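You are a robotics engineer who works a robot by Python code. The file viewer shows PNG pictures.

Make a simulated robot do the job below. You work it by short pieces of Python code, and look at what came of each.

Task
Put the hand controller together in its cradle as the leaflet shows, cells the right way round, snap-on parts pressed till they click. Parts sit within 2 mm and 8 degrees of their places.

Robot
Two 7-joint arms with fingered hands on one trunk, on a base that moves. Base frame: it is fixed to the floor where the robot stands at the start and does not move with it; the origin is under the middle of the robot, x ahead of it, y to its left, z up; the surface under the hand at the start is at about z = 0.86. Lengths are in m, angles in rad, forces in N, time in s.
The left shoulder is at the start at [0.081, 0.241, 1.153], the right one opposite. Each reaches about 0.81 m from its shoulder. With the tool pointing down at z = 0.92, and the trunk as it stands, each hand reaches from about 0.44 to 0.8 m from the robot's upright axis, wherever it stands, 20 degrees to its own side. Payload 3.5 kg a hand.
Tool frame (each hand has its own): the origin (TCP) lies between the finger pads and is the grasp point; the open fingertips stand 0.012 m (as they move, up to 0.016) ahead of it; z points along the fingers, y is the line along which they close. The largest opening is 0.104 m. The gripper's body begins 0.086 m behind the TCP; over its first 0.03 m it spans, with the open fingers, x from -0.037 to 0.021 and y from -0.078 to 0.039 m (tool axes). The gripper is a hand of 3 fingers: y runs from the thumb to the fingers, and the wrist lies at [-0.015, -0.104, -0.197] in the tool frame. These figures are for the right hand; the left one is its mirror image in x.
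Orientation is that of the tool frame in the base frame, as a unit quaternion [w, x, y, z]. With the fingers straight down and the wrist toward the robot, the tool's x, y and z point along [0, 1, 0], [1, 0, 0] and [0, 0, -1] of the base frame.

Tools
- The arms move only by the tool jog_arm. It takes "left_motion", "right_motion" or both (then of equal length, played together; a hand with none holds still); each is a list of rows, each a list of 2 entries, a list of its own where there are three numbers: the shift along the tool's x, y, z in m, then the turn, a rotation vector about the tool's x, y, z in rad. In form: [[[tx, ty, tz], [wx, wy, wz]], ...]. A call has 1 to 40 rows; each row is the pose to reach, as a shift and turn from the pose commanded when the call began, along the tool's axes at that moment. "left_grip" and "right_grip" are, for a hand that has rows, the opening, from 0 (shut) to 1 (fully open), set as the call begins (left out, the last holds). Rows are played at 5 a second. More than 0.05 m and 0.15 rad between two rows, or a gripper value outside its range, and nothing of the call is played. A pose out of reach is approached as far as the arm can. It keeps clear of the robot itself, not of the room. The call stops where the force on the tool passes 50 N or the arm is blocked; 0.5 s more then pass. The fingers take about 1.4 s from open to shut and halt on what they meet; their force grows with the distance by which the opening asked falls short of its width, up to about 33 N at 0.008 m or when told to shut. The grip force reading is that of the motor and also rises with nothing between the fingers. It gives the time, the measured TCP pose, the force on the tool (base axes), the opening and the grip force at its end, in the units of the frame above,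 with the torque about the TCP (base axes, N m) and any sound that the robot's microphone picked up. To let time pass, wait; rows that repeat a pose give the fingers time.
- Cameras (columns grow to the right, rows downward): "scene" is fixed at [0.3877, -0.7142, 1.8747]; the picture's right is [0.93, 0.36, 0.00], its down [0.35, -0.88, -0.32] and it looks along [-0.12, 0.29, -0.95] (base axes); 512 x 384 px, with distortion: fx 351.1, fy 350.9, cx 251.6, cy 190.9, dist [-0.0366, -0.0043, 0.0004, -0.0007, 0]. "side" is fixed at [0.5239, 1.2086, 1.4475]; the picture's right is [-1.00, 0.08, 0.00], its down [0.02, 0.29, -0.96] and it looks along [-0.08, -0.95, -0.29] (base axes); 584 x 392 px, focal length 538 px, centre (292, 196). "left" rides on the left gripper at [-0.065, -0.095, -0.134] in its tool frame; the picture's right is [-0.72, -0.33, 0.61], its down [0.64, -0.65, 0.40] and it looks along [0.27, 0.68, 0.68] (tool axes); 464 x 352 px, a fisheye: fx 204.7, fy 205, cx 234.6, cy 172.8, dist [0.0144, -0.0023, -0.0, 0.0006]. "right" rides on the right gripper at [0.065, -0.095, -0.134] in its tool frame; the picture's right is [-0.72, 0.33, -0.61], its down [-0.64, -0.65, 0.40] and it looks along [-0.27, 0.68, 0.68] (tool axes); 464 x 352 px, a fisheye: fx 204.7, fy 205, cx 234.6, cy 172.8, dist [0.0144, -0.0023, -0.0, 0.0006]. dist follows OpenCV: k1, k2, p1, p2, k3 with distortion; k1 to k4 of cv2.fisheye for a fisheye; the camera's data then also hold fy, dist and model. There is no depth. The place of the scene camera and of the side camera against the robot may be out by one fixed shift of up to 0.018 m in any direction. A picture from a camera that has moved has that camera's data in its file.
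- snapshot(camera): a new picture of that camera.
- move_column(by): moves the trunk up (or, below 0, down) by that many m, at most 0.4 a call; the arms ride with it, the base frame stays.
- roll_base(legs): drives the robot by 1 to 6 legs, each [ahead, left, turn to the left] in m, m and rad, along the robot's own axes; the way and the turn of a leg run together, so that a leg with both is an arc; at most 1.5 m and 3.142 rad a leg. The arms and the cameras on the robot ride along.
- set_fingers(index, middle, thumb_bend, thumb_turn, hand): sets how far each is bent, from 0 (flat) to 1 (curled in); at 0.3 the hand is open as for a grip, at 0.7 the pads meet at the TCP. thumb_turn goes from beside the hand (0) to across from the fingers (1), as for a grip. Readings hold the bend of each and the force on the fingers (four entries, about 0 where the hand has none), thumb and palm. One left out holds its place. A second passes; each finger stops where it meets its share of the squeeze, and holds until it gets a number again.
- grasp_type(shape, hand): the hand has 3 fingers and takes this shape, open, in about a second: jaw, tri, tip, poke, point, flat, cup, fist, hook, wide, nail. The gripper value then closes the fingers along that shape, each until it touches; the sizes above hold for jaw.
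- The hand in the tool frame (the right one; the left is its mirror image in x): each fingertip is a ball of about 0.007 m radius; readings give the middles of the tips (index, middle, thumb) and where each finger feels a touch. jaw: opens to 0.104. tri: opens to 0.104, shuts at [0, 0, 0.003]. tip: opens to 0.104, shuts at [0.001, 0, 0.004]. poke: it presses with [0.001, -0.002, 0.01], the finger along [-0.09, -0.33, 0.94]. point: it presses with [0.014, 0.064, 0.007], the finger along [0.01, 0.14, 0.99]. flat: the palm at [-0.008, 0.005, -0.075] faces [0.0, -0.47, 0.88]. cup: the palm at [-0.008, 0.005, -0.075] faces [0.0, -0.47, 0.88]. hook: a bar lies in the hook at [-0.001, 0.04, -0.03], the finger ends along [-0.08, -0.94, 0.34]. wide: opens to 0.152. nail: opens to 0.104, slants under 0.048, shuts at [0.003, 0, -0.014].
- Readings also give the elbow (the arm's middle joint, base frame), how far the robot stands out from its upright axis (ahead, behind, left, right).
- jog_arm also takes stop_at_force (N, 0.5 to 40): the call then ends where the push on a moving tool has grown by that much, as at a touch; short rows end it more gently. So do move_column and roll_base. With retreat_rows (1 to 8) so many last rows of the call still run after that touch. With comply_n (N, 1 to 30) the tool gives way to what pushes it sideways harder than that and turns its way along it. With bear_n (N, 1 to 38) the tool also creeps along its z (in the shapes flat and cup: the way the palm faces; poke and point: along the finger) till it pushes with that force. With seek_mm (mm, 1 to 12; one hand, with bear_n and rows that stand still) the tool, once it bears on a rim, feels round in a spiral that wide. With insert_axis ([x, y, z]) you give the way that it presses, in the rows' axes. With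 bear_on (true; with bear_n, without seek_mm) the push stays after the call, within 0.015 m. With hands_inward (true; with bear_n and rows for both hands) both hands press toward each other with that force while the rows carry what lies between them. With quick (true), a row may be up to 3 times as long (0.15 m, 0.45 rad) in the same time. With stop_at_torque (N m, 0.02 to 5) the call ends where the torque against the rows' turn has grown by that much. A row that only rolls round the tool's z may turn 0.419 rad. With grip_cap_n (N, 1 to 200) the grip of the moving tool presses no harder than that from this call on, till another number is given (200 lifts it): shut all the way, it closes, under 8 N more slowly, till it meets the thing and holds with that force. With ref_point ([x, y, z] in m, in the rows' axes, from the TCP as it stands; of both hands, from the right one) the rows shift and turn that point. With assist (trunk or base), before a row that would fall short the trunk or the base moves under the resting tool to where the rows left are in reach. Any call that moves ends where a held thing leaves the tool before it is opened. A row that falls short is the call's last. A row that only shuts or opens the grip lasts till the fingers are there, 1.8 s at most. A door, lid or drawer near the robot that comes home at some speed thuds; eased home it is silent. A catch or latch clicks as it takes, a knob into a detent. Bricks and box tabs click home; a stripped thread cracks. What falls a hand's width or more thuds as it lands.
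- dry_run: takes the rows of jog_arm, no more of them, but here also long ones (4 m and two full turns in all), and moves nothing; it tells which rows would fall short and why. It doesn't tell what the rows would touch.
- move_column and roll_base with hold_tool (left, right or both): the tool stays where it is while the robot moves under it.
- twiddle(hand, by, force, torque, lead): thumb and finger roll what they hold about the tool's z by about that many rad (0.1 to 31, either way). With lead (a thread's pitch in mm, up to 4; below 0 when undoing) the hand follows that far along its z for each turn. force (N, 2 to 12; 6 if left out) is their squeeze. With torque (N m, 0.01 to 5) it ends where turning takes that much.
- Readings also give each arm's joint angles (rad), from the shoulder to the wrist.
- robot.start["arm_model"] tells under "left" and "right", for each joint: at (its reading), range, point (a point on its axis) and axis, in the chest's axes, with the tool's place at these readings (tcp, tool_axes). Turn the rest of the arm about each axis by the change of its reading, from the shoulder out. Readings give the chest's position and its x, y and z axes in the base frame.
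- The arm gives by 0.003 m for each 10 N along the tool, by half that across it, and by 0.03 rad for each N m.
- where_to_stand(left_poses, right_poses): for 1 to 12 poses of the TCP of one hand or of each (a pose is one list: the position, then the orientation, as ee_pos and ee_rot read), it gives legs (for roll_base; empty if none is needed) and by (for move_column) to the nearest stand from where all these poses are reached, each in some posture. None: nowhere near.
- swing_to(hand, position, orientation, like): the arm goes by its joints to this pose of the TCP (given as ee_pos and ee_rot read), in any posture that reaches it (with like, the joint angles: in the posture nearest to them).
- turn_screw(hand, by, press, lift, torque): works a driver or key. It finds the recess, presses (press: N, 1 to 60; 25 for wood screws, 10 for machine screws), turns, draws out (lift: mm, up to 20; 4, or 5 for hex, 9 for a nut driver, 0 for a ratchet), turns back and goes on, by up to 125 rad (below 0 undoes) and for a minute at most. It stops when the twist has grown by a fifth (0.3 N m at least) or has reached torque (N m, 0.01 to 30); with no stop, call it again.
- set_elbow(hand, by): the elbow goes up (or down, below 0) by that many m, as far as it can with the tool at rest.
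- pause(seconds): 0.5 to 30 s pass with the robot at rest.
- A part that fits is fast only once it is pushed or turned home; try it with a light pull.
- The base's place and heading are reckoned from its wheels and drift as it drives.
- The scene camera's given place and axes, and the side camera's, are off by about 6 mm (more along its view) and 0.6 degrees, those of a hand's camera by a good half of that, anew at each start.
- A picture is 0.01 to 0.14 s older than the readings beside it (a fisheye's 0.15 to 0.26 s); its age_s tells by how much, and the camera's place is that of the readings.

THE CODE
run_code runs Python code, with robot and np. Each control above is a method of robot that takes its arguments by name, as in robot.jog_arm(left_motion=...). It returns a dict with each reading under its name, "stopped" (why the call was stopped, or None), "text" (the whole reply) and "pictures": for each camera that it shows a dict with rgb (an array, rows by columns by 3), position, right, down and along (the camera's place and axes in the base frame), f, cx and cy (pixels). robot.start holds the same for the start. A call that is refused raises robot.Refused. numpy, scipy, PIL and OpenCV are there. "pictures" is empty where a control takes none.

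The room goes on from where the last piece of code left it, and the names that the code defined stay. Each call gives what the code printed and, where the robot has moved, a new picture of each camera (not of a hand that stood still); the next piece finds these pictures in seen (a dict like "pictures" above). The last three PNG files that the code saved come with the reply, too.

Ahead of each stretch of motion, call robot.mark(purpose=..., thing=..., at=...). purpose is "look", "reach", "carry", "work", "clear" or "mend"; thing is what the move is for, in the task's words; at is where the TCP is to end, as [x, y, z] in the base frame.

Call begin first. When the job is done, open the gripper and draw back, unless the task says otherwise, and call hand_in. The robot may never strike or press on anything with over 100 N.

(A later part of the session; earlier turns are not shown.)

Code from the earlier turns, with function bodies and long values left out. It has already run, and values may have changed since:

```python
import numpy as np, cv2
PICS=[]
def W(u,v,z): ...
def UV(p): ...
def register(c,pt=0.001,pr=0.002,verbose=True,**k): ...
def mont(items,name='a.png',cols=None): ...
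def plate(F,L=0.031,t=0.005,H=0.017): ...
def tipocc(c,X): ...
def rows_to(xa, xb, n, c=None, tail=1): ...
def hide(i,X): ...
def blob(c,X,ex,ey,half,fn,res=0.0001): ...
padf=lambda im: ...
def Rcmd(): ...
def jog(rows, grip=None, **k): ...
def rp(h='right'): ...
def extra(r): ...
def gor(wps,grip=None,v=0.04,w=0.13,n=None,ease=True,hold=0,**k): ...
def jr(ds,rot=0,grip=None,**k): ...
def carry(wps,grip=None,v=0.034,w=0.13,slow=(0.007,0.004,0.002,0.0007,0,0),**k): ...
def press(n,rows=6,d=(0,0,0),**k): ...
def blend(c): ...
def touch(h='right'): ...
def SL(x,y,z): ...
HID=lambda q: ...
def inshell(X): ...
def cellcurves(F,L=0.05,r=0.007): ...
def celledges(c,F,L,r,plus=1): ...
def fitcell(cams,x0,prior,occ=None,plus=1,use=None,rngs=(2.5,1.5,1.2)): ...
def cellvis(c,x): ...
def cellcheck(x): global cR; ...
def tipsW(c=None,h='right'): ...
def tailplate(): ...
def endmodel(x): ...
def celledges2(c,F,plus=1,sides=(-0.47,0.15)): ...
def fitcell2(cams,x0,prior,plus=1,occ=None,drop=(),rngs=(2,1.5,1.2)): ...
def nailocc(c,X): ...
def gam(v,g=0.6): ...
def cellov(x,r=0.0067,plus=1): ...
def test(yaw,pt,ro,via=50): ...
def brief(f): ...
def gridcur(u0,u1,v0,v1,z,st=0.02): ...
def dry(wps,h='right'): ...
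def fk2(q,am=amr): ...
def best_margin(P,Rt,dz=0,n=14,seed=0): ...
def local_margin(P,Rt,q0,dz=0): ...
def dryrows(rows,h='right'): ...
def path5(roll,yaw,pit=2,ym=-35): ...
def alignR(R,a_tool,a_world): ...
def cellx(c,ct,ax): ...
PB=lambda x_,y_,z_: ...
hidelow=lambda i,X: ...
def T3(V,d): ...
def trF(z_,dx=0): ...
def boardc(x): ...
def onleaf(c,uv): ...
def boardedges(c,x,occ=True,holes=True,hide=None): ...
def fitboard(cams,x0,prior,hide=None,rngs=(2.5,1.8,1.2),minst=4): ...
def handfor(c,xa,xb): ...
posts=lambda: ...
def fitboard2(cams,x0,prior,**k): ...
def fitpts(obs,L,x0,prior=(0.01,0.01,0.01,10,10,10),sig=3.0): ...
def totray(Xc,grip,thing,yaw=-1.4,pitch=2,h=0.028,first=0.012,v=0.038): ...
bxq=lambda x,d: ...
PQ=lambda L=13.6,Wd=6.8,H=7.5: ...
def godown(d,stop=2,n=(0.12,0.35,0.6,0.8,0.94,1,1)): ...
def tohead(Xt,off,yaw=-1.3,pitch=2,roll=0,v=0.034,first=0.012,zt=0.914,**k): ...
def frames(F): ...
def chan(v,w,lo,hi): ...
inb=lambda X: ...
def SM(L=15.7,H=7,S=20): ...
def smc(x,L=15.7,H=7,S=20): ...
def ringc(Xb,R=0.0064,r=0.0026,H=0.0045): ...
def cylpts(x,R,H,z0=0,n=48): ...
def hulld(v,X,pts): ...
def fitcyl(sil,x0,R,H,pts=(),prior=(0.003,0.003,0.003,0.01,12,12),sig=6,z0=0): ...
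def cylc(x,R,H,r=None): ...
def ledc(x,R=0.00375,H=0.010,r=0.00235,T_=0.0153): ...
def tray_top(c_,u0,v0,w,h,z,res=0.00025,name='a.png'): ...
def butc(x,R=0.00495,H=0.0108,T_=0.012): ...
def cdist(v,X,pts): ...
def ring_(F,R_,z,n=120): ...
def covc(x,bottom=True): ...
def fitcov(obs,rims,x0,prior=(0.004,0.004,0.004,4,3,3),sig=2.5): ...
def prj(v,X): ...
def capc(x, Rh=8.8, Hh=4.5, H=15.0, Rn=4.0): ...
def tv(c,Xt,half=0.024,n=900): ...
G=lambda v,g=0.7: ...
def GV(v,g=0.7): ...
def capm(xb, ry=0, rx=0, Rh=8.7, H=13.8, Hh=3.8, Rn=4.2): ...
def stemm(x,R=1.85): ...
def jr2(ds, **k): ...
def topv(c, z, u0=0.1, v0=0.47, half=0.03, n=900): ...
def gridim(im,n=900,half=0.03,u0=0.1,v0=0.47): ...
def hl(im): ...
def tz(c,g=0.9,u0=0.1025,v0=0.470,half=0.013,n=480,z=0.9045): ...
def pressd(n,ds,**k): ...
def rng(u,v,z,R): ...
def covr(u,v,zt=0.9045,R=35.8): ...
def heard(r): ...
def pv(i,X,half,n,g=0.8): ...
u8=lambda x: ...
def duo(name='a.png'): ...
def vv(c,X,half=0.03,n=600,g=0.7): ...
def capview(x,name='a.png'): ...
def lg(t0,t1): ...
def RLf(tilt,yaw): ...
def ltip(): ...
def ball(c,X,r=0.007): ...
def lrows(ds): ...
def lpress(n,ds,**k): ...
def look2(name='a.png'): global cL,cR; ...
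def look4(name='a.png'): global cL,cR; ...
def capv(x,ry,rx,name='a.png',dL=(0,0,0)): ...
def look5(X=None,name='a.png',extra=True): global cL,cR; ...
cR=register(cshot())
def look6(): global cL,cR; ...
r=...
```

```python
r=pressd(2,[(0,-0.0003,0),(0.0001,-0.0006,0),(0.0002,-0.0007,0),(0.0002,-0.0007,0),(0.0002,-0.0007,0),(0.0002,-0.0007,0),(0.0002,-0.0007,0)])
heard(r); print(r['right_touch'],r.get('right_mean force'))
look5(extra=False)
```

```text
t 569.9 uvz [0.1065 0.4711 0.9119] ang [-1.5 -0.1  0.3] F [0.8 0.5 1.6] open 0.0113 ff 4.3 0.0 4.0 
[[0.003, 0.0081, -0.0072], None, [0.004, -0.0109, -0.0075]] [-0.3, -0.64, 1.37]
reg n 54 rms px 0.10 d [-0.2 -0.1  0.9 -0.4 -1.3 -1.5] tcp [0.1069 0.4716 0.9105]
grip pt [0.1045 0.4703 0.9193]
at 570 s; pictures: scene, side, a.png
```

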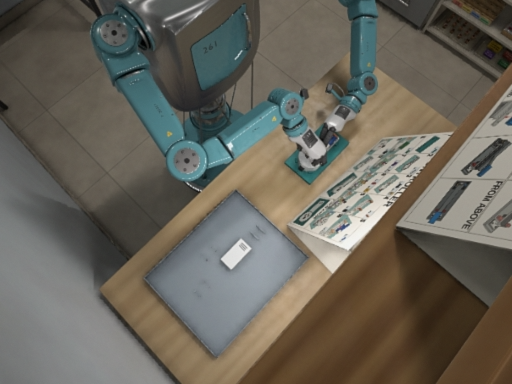

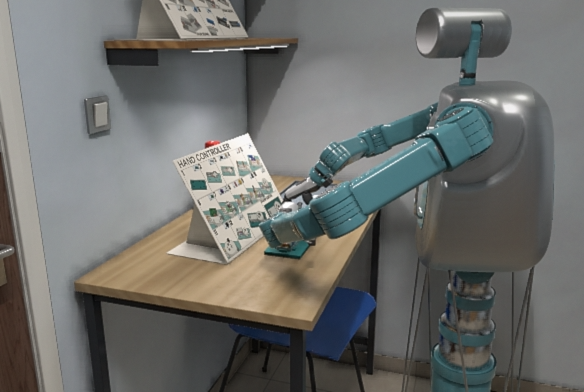

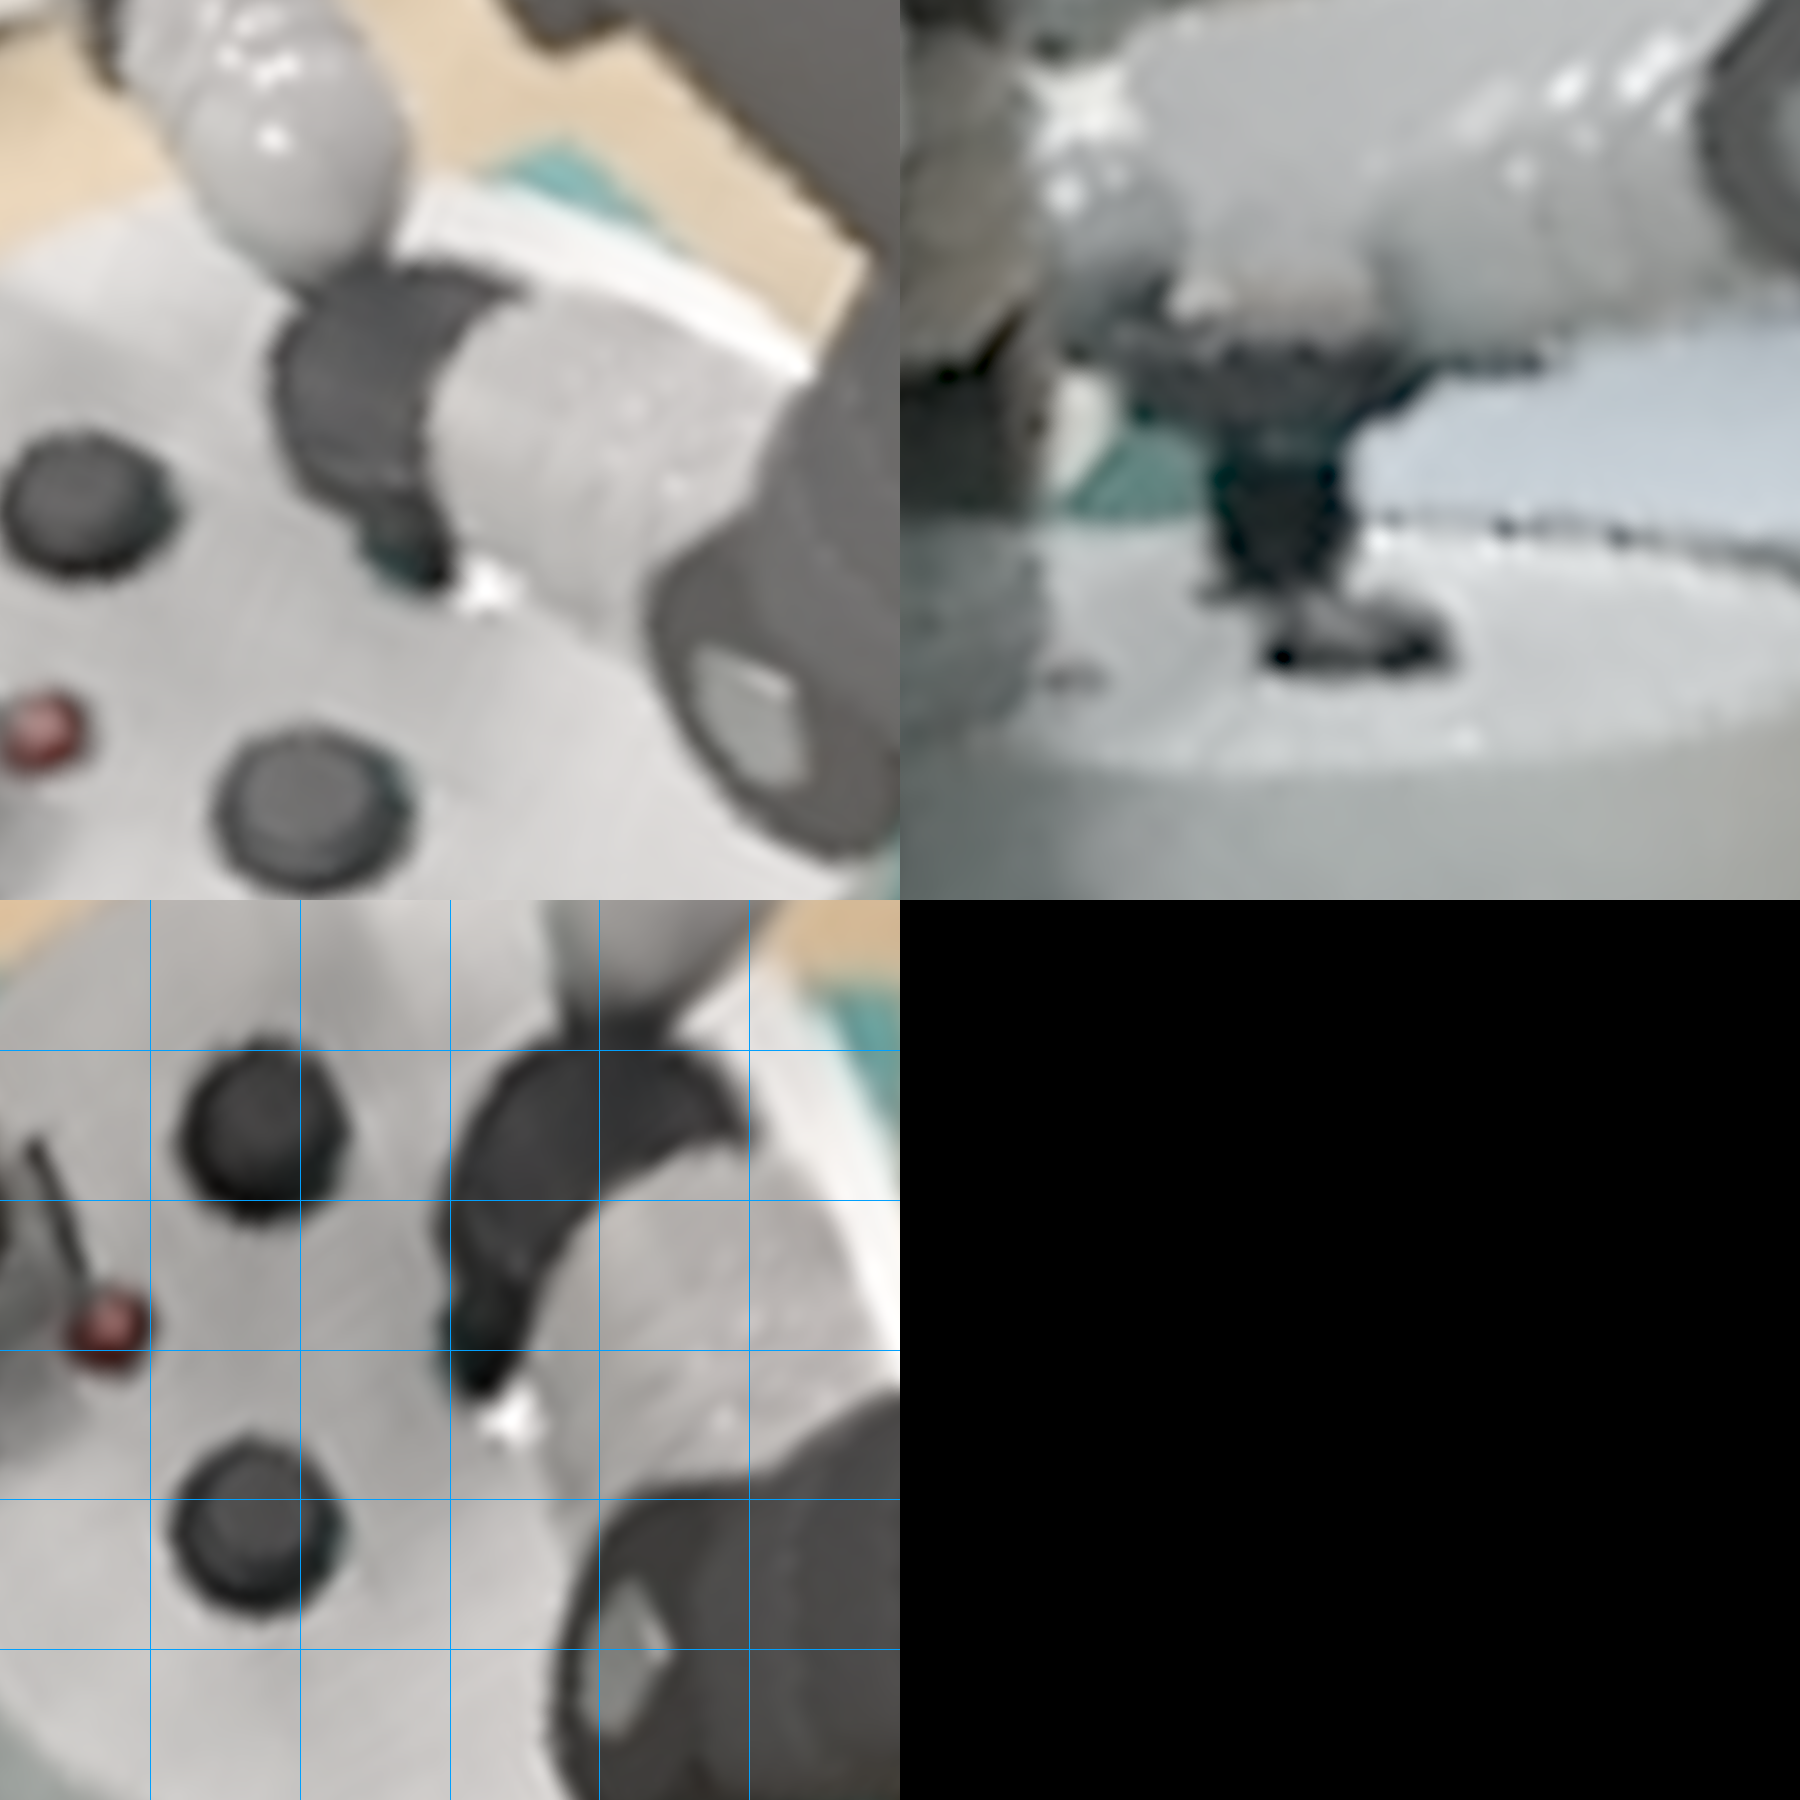

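```python
n=len(PICS); print(n)
ims=[hl(vv(PICS[i],W(0.1028,0.4703,0.908),0.012,600,0.55)) for i in (276,282,284)]
c=register(PICS[275]); c2=register(PICS[281])
ims+= [vv(c,W(0.103,0.4703,0.905),0.012,600,0.55), vv(c2,W(0.103,0.4703,0.905),0.012,600,0.55), vv(cR,W(0.104,0.4703,0.905),0.012,600,0.55)]
mont(ims,'a.png',3)
for i in (276,282): print(np.round(UV(np.array(PICS[i]['position'])),4))
```

```text
419
reg n 42 rms px 0.09 d [-0.2  0.4  5.8 -4.8 -0.3 -4.2] tcp [0.0979 0.4693 0.9309]
reg n 44 rms px 0.11 d [ 2.   0.2  3.2 -8.   0.9 -2. ] tcp [0.1049 0.471  0.9207]
[-0.0828  0.453   0.9638]
[-0.083   0.4531  0.9638]
at 570 s; pictures: a.png
```

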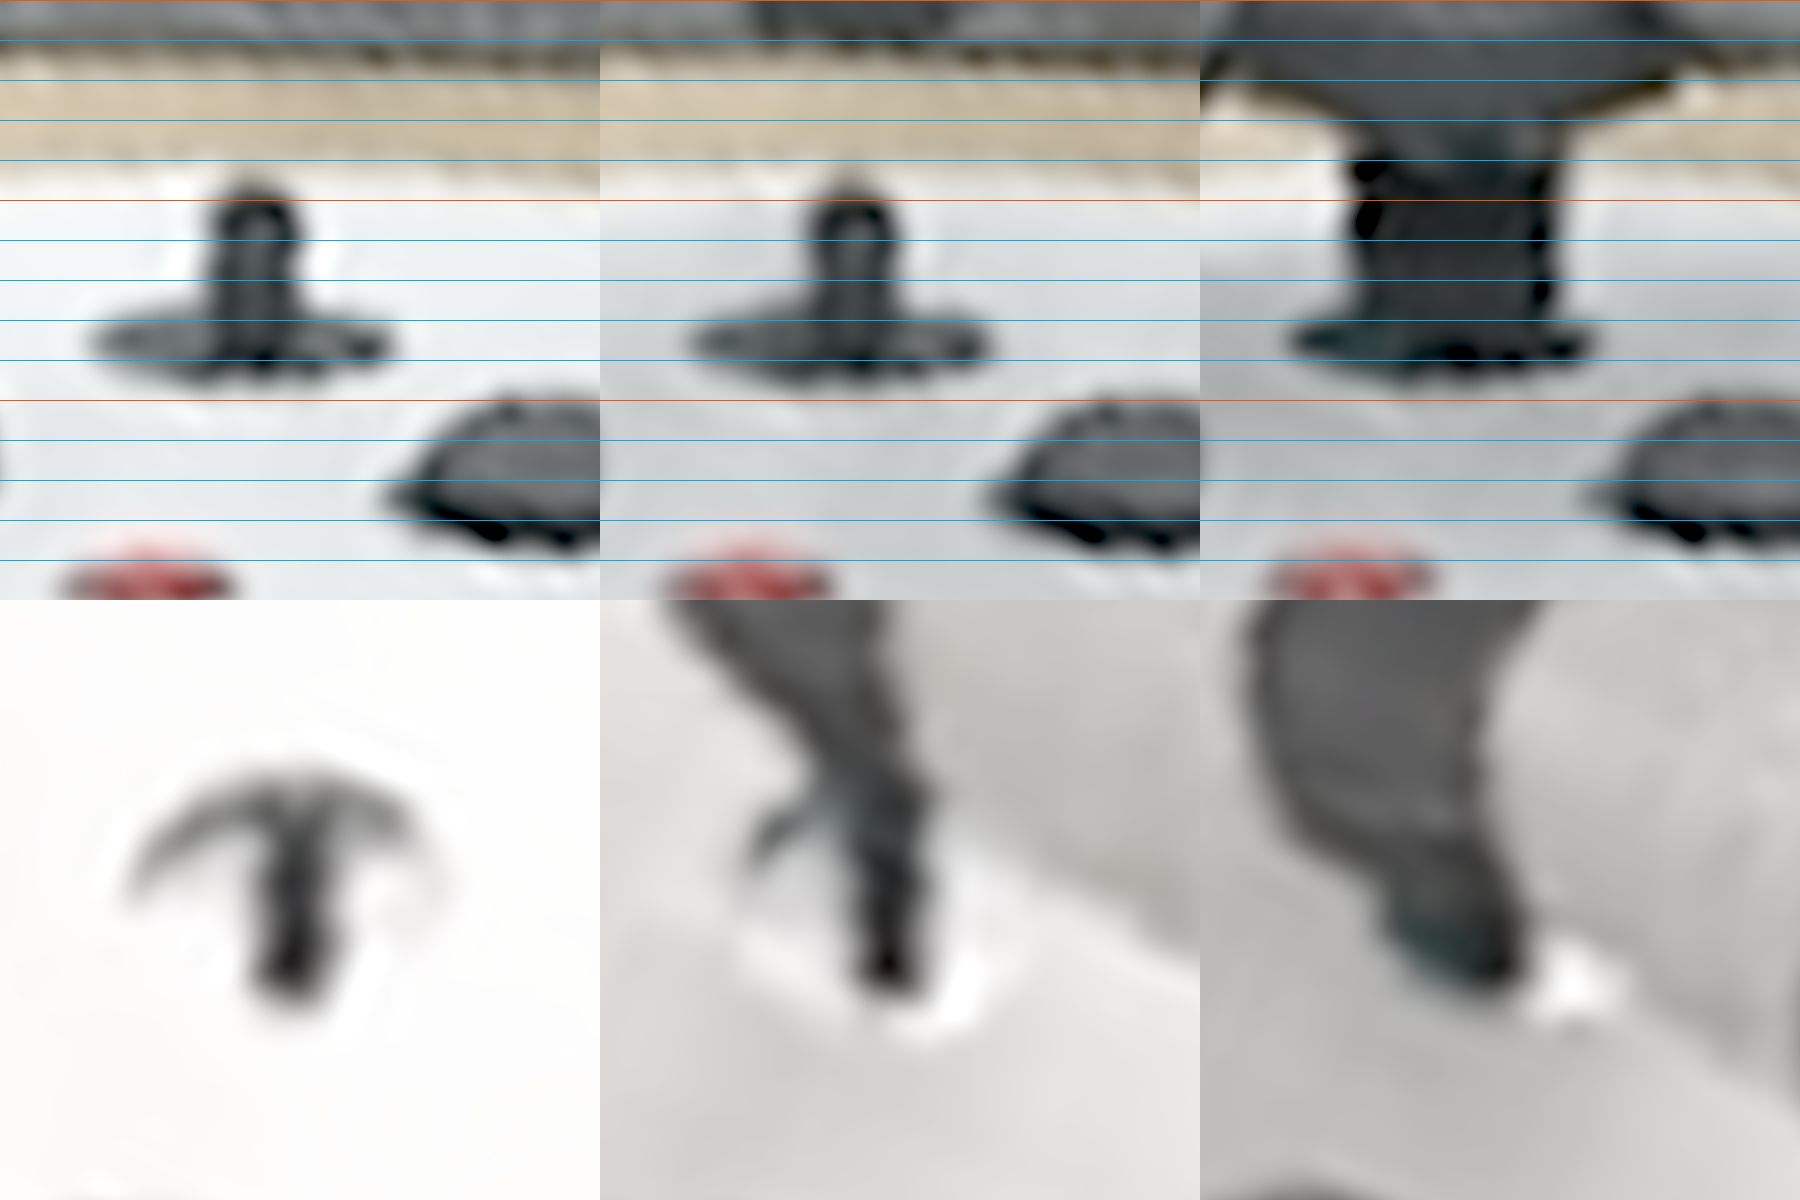

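```python
robot.mark(purpose='mend',thing='stick module',at=list(W(0.1135,0.4716,0.912)))
r=pressd(1.5,[(0.0008,0,0),(0.002,0,0),(0.0033,0,0),(0.0046,0,0),(0.0058,0,0),(0.0065,0,0),(0.0065,0,0),(0.0065,0,0),(0.0065,0,0)])
heard(r); print(r['right_touch'],r.get('right_mean force'))
look5(extra=False)
```

```text
t 572.3 uvz [0.1129 0.4711 0.91  ] ang [-1.5 -0.1  0.3] F [-0.6  0.1  1.4] open 0.0113 ff 4.4 0.0 4.1 
[[0.0038, 0.007, -0.0078], None, [0.004, -0.0096, -0.0064]] [-0.1, 0.22, 1.01]
reg n 52 rms px 0.06 d [-0.3  1.   0.5 -1.1  0.1 -0.9] tcp [0.1133 0.4718 0.9102]
grip pt [0.1109 0.4705 0.919 ]
at 572 s; pictures: scene, right, side, a.png
```

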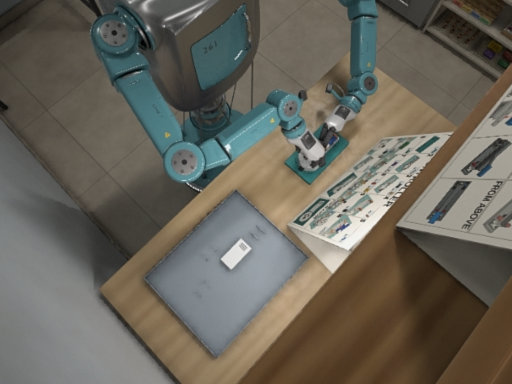

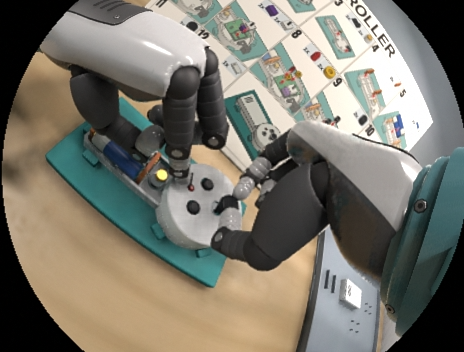

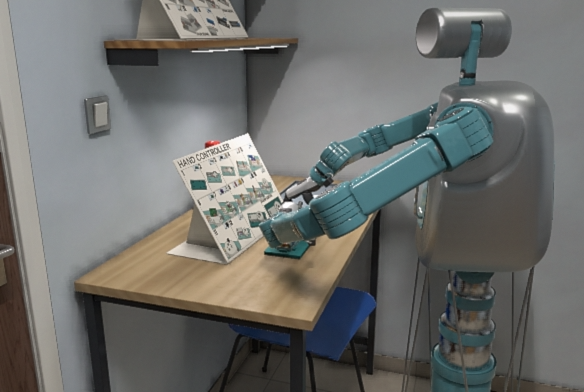

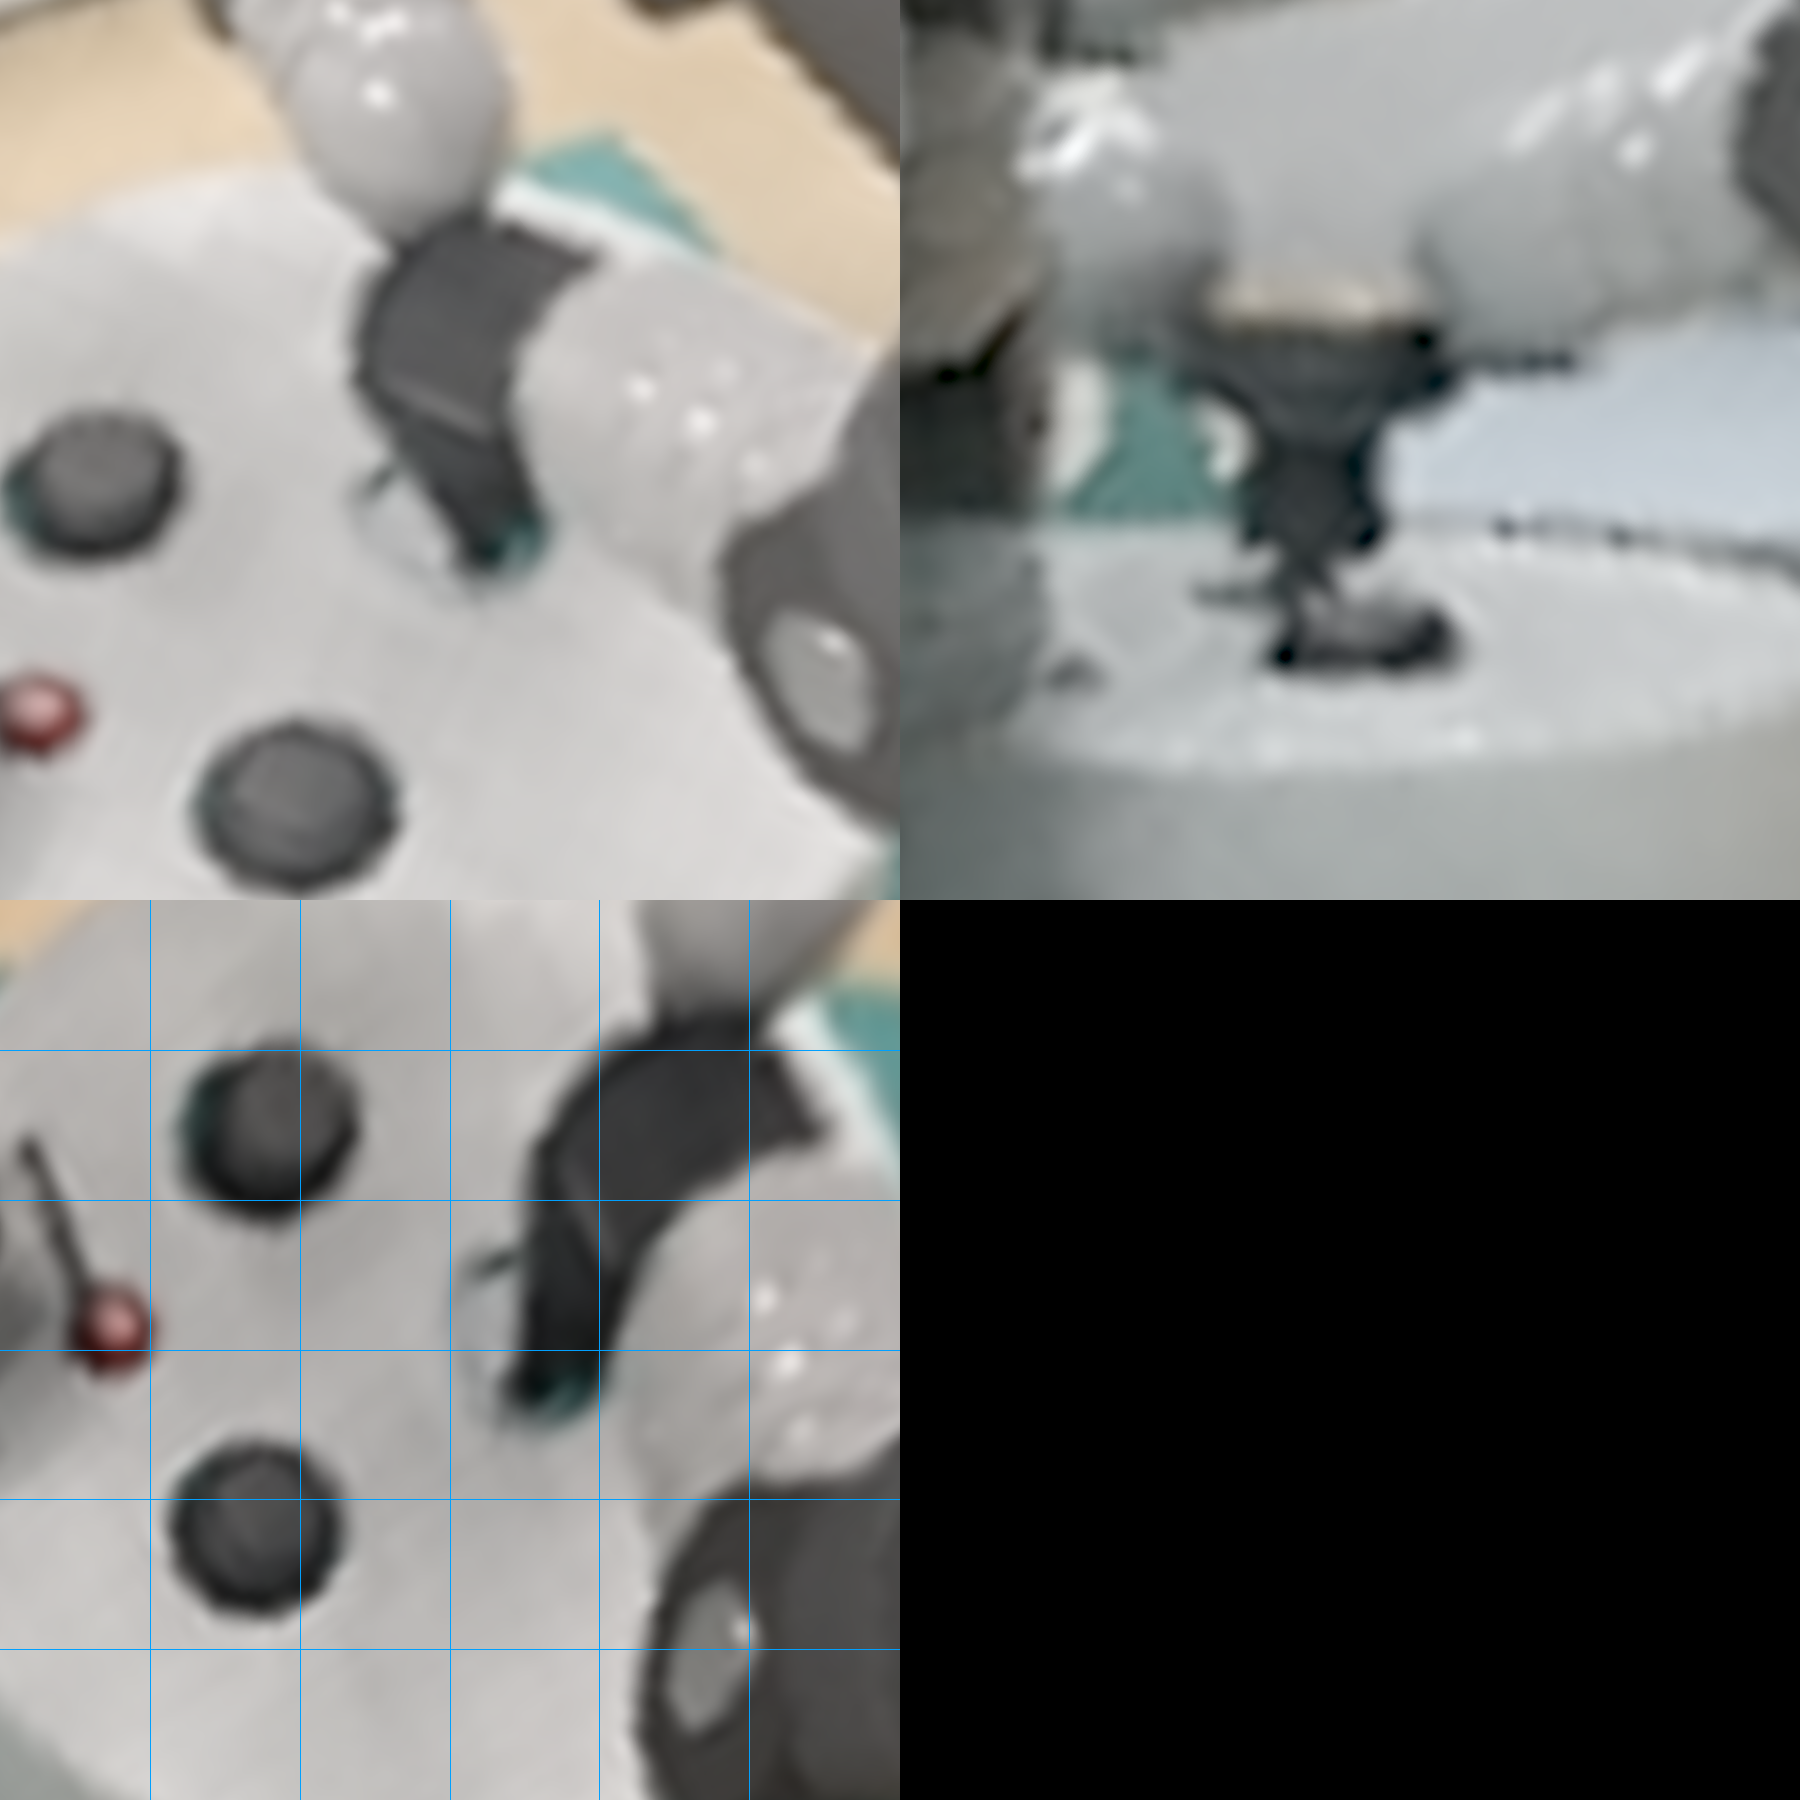

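```python
r=jr([(0.0008,0,0),(0.0017,0,0),(0.0026,0,0),(0.0034,0,0),(0.0034,0,0),(0.0034,0,0)],stop_at_force=2.2)
heard(r); print(r['right_touch'],r.get('right_mean force'))
look5(extra=False)
```

```text
t 574.0 uvz [0.1161 0.4712 0.9122] ang [-1.5 -0.1  0.3] F [-1.6 -1.8  1.3] open 0.011 ff 4.5 0.1 6.0 
[[0.0043, 0.0075, -0.0073], None, [0.0026, -0.0105, -0.0087]] [-0.33, 1.73, 1.7]
reg n 51 rms px 0.07 d [-0.6  0.1  0.4 -0.1 -0.6 -1.8] tcp [0.1161 0.4717 0.9104]
grip pt [0.1137 0.4703 0.9192]
at 574 s; pictures: scene, side, a.png
```

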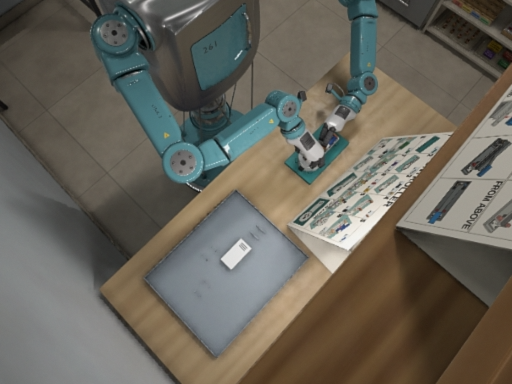

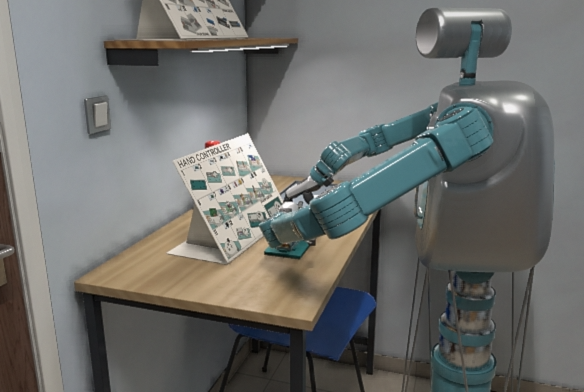

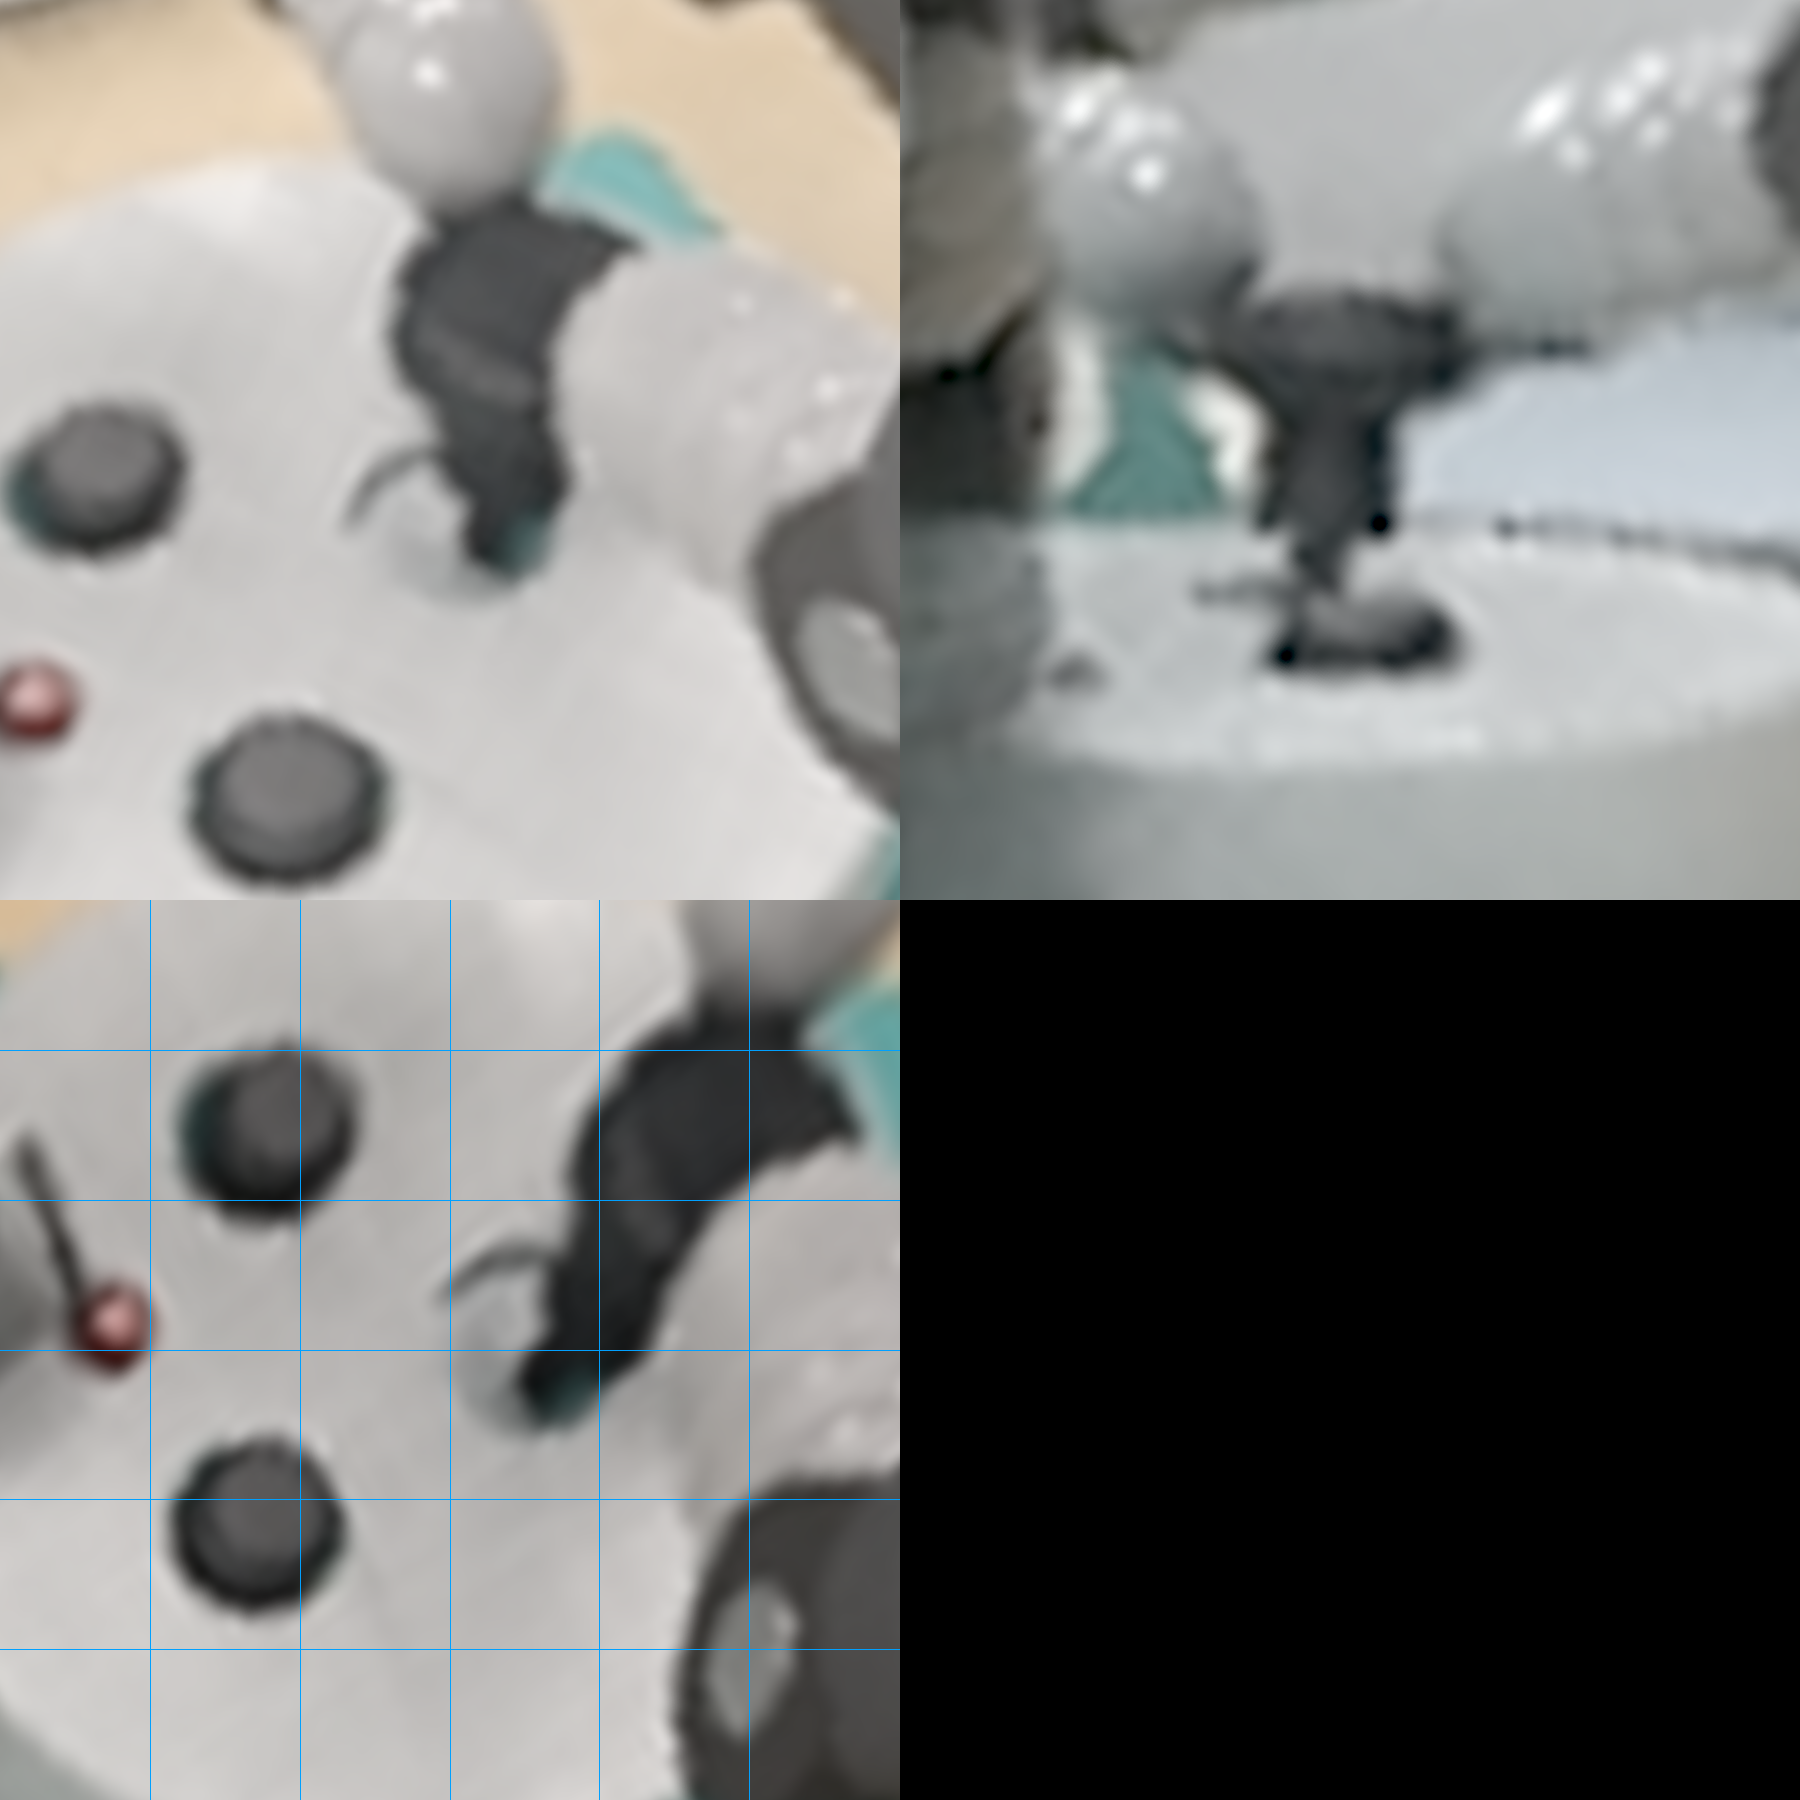

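```python
robot.mark(purpose='mend',thing='stick module',at=list(W(0.1075,0.4713,0.9115)))
r=pressd(1.5,[(-0.001,0,0),(-0.0024,0,0),(-0.004,-0.0001,0),(-0.0056,-0.0002,0),(-0.007,-0.0003,0),(-0.0083,-0.0003,0),(-0.009,-0.0003,0),(-0.009,-0.0003,0),(-0.009,-0.0003,0),(-0.009,-0.0003,0)])
heard(r); print(r['right_touch'],r.get('right_mean force'))
look5(extra=False)
```

```text
t 576.2 uvz [0.1074 0.4706 0.9111] ang [-1.5 -0.1  0.3] F [0.  0.2 1.6] open 0.0108 ff 4.7 0.0 4.1 
[[0.0039, 0.0079, -0.0079], None, [0.0029, -0.0086, -0.0077]] [0.35, -0.62, 1.44]
reg n 54 rms px 0.10 d [-0.4  0.1  0.4 -1.7 -0.5 -1.1] tcp [0.1083 0.4714 0.9107]
grip pt [0.1059 0.47   0.9195]
at 576 s; pictures: scene, right, side, a.png
```

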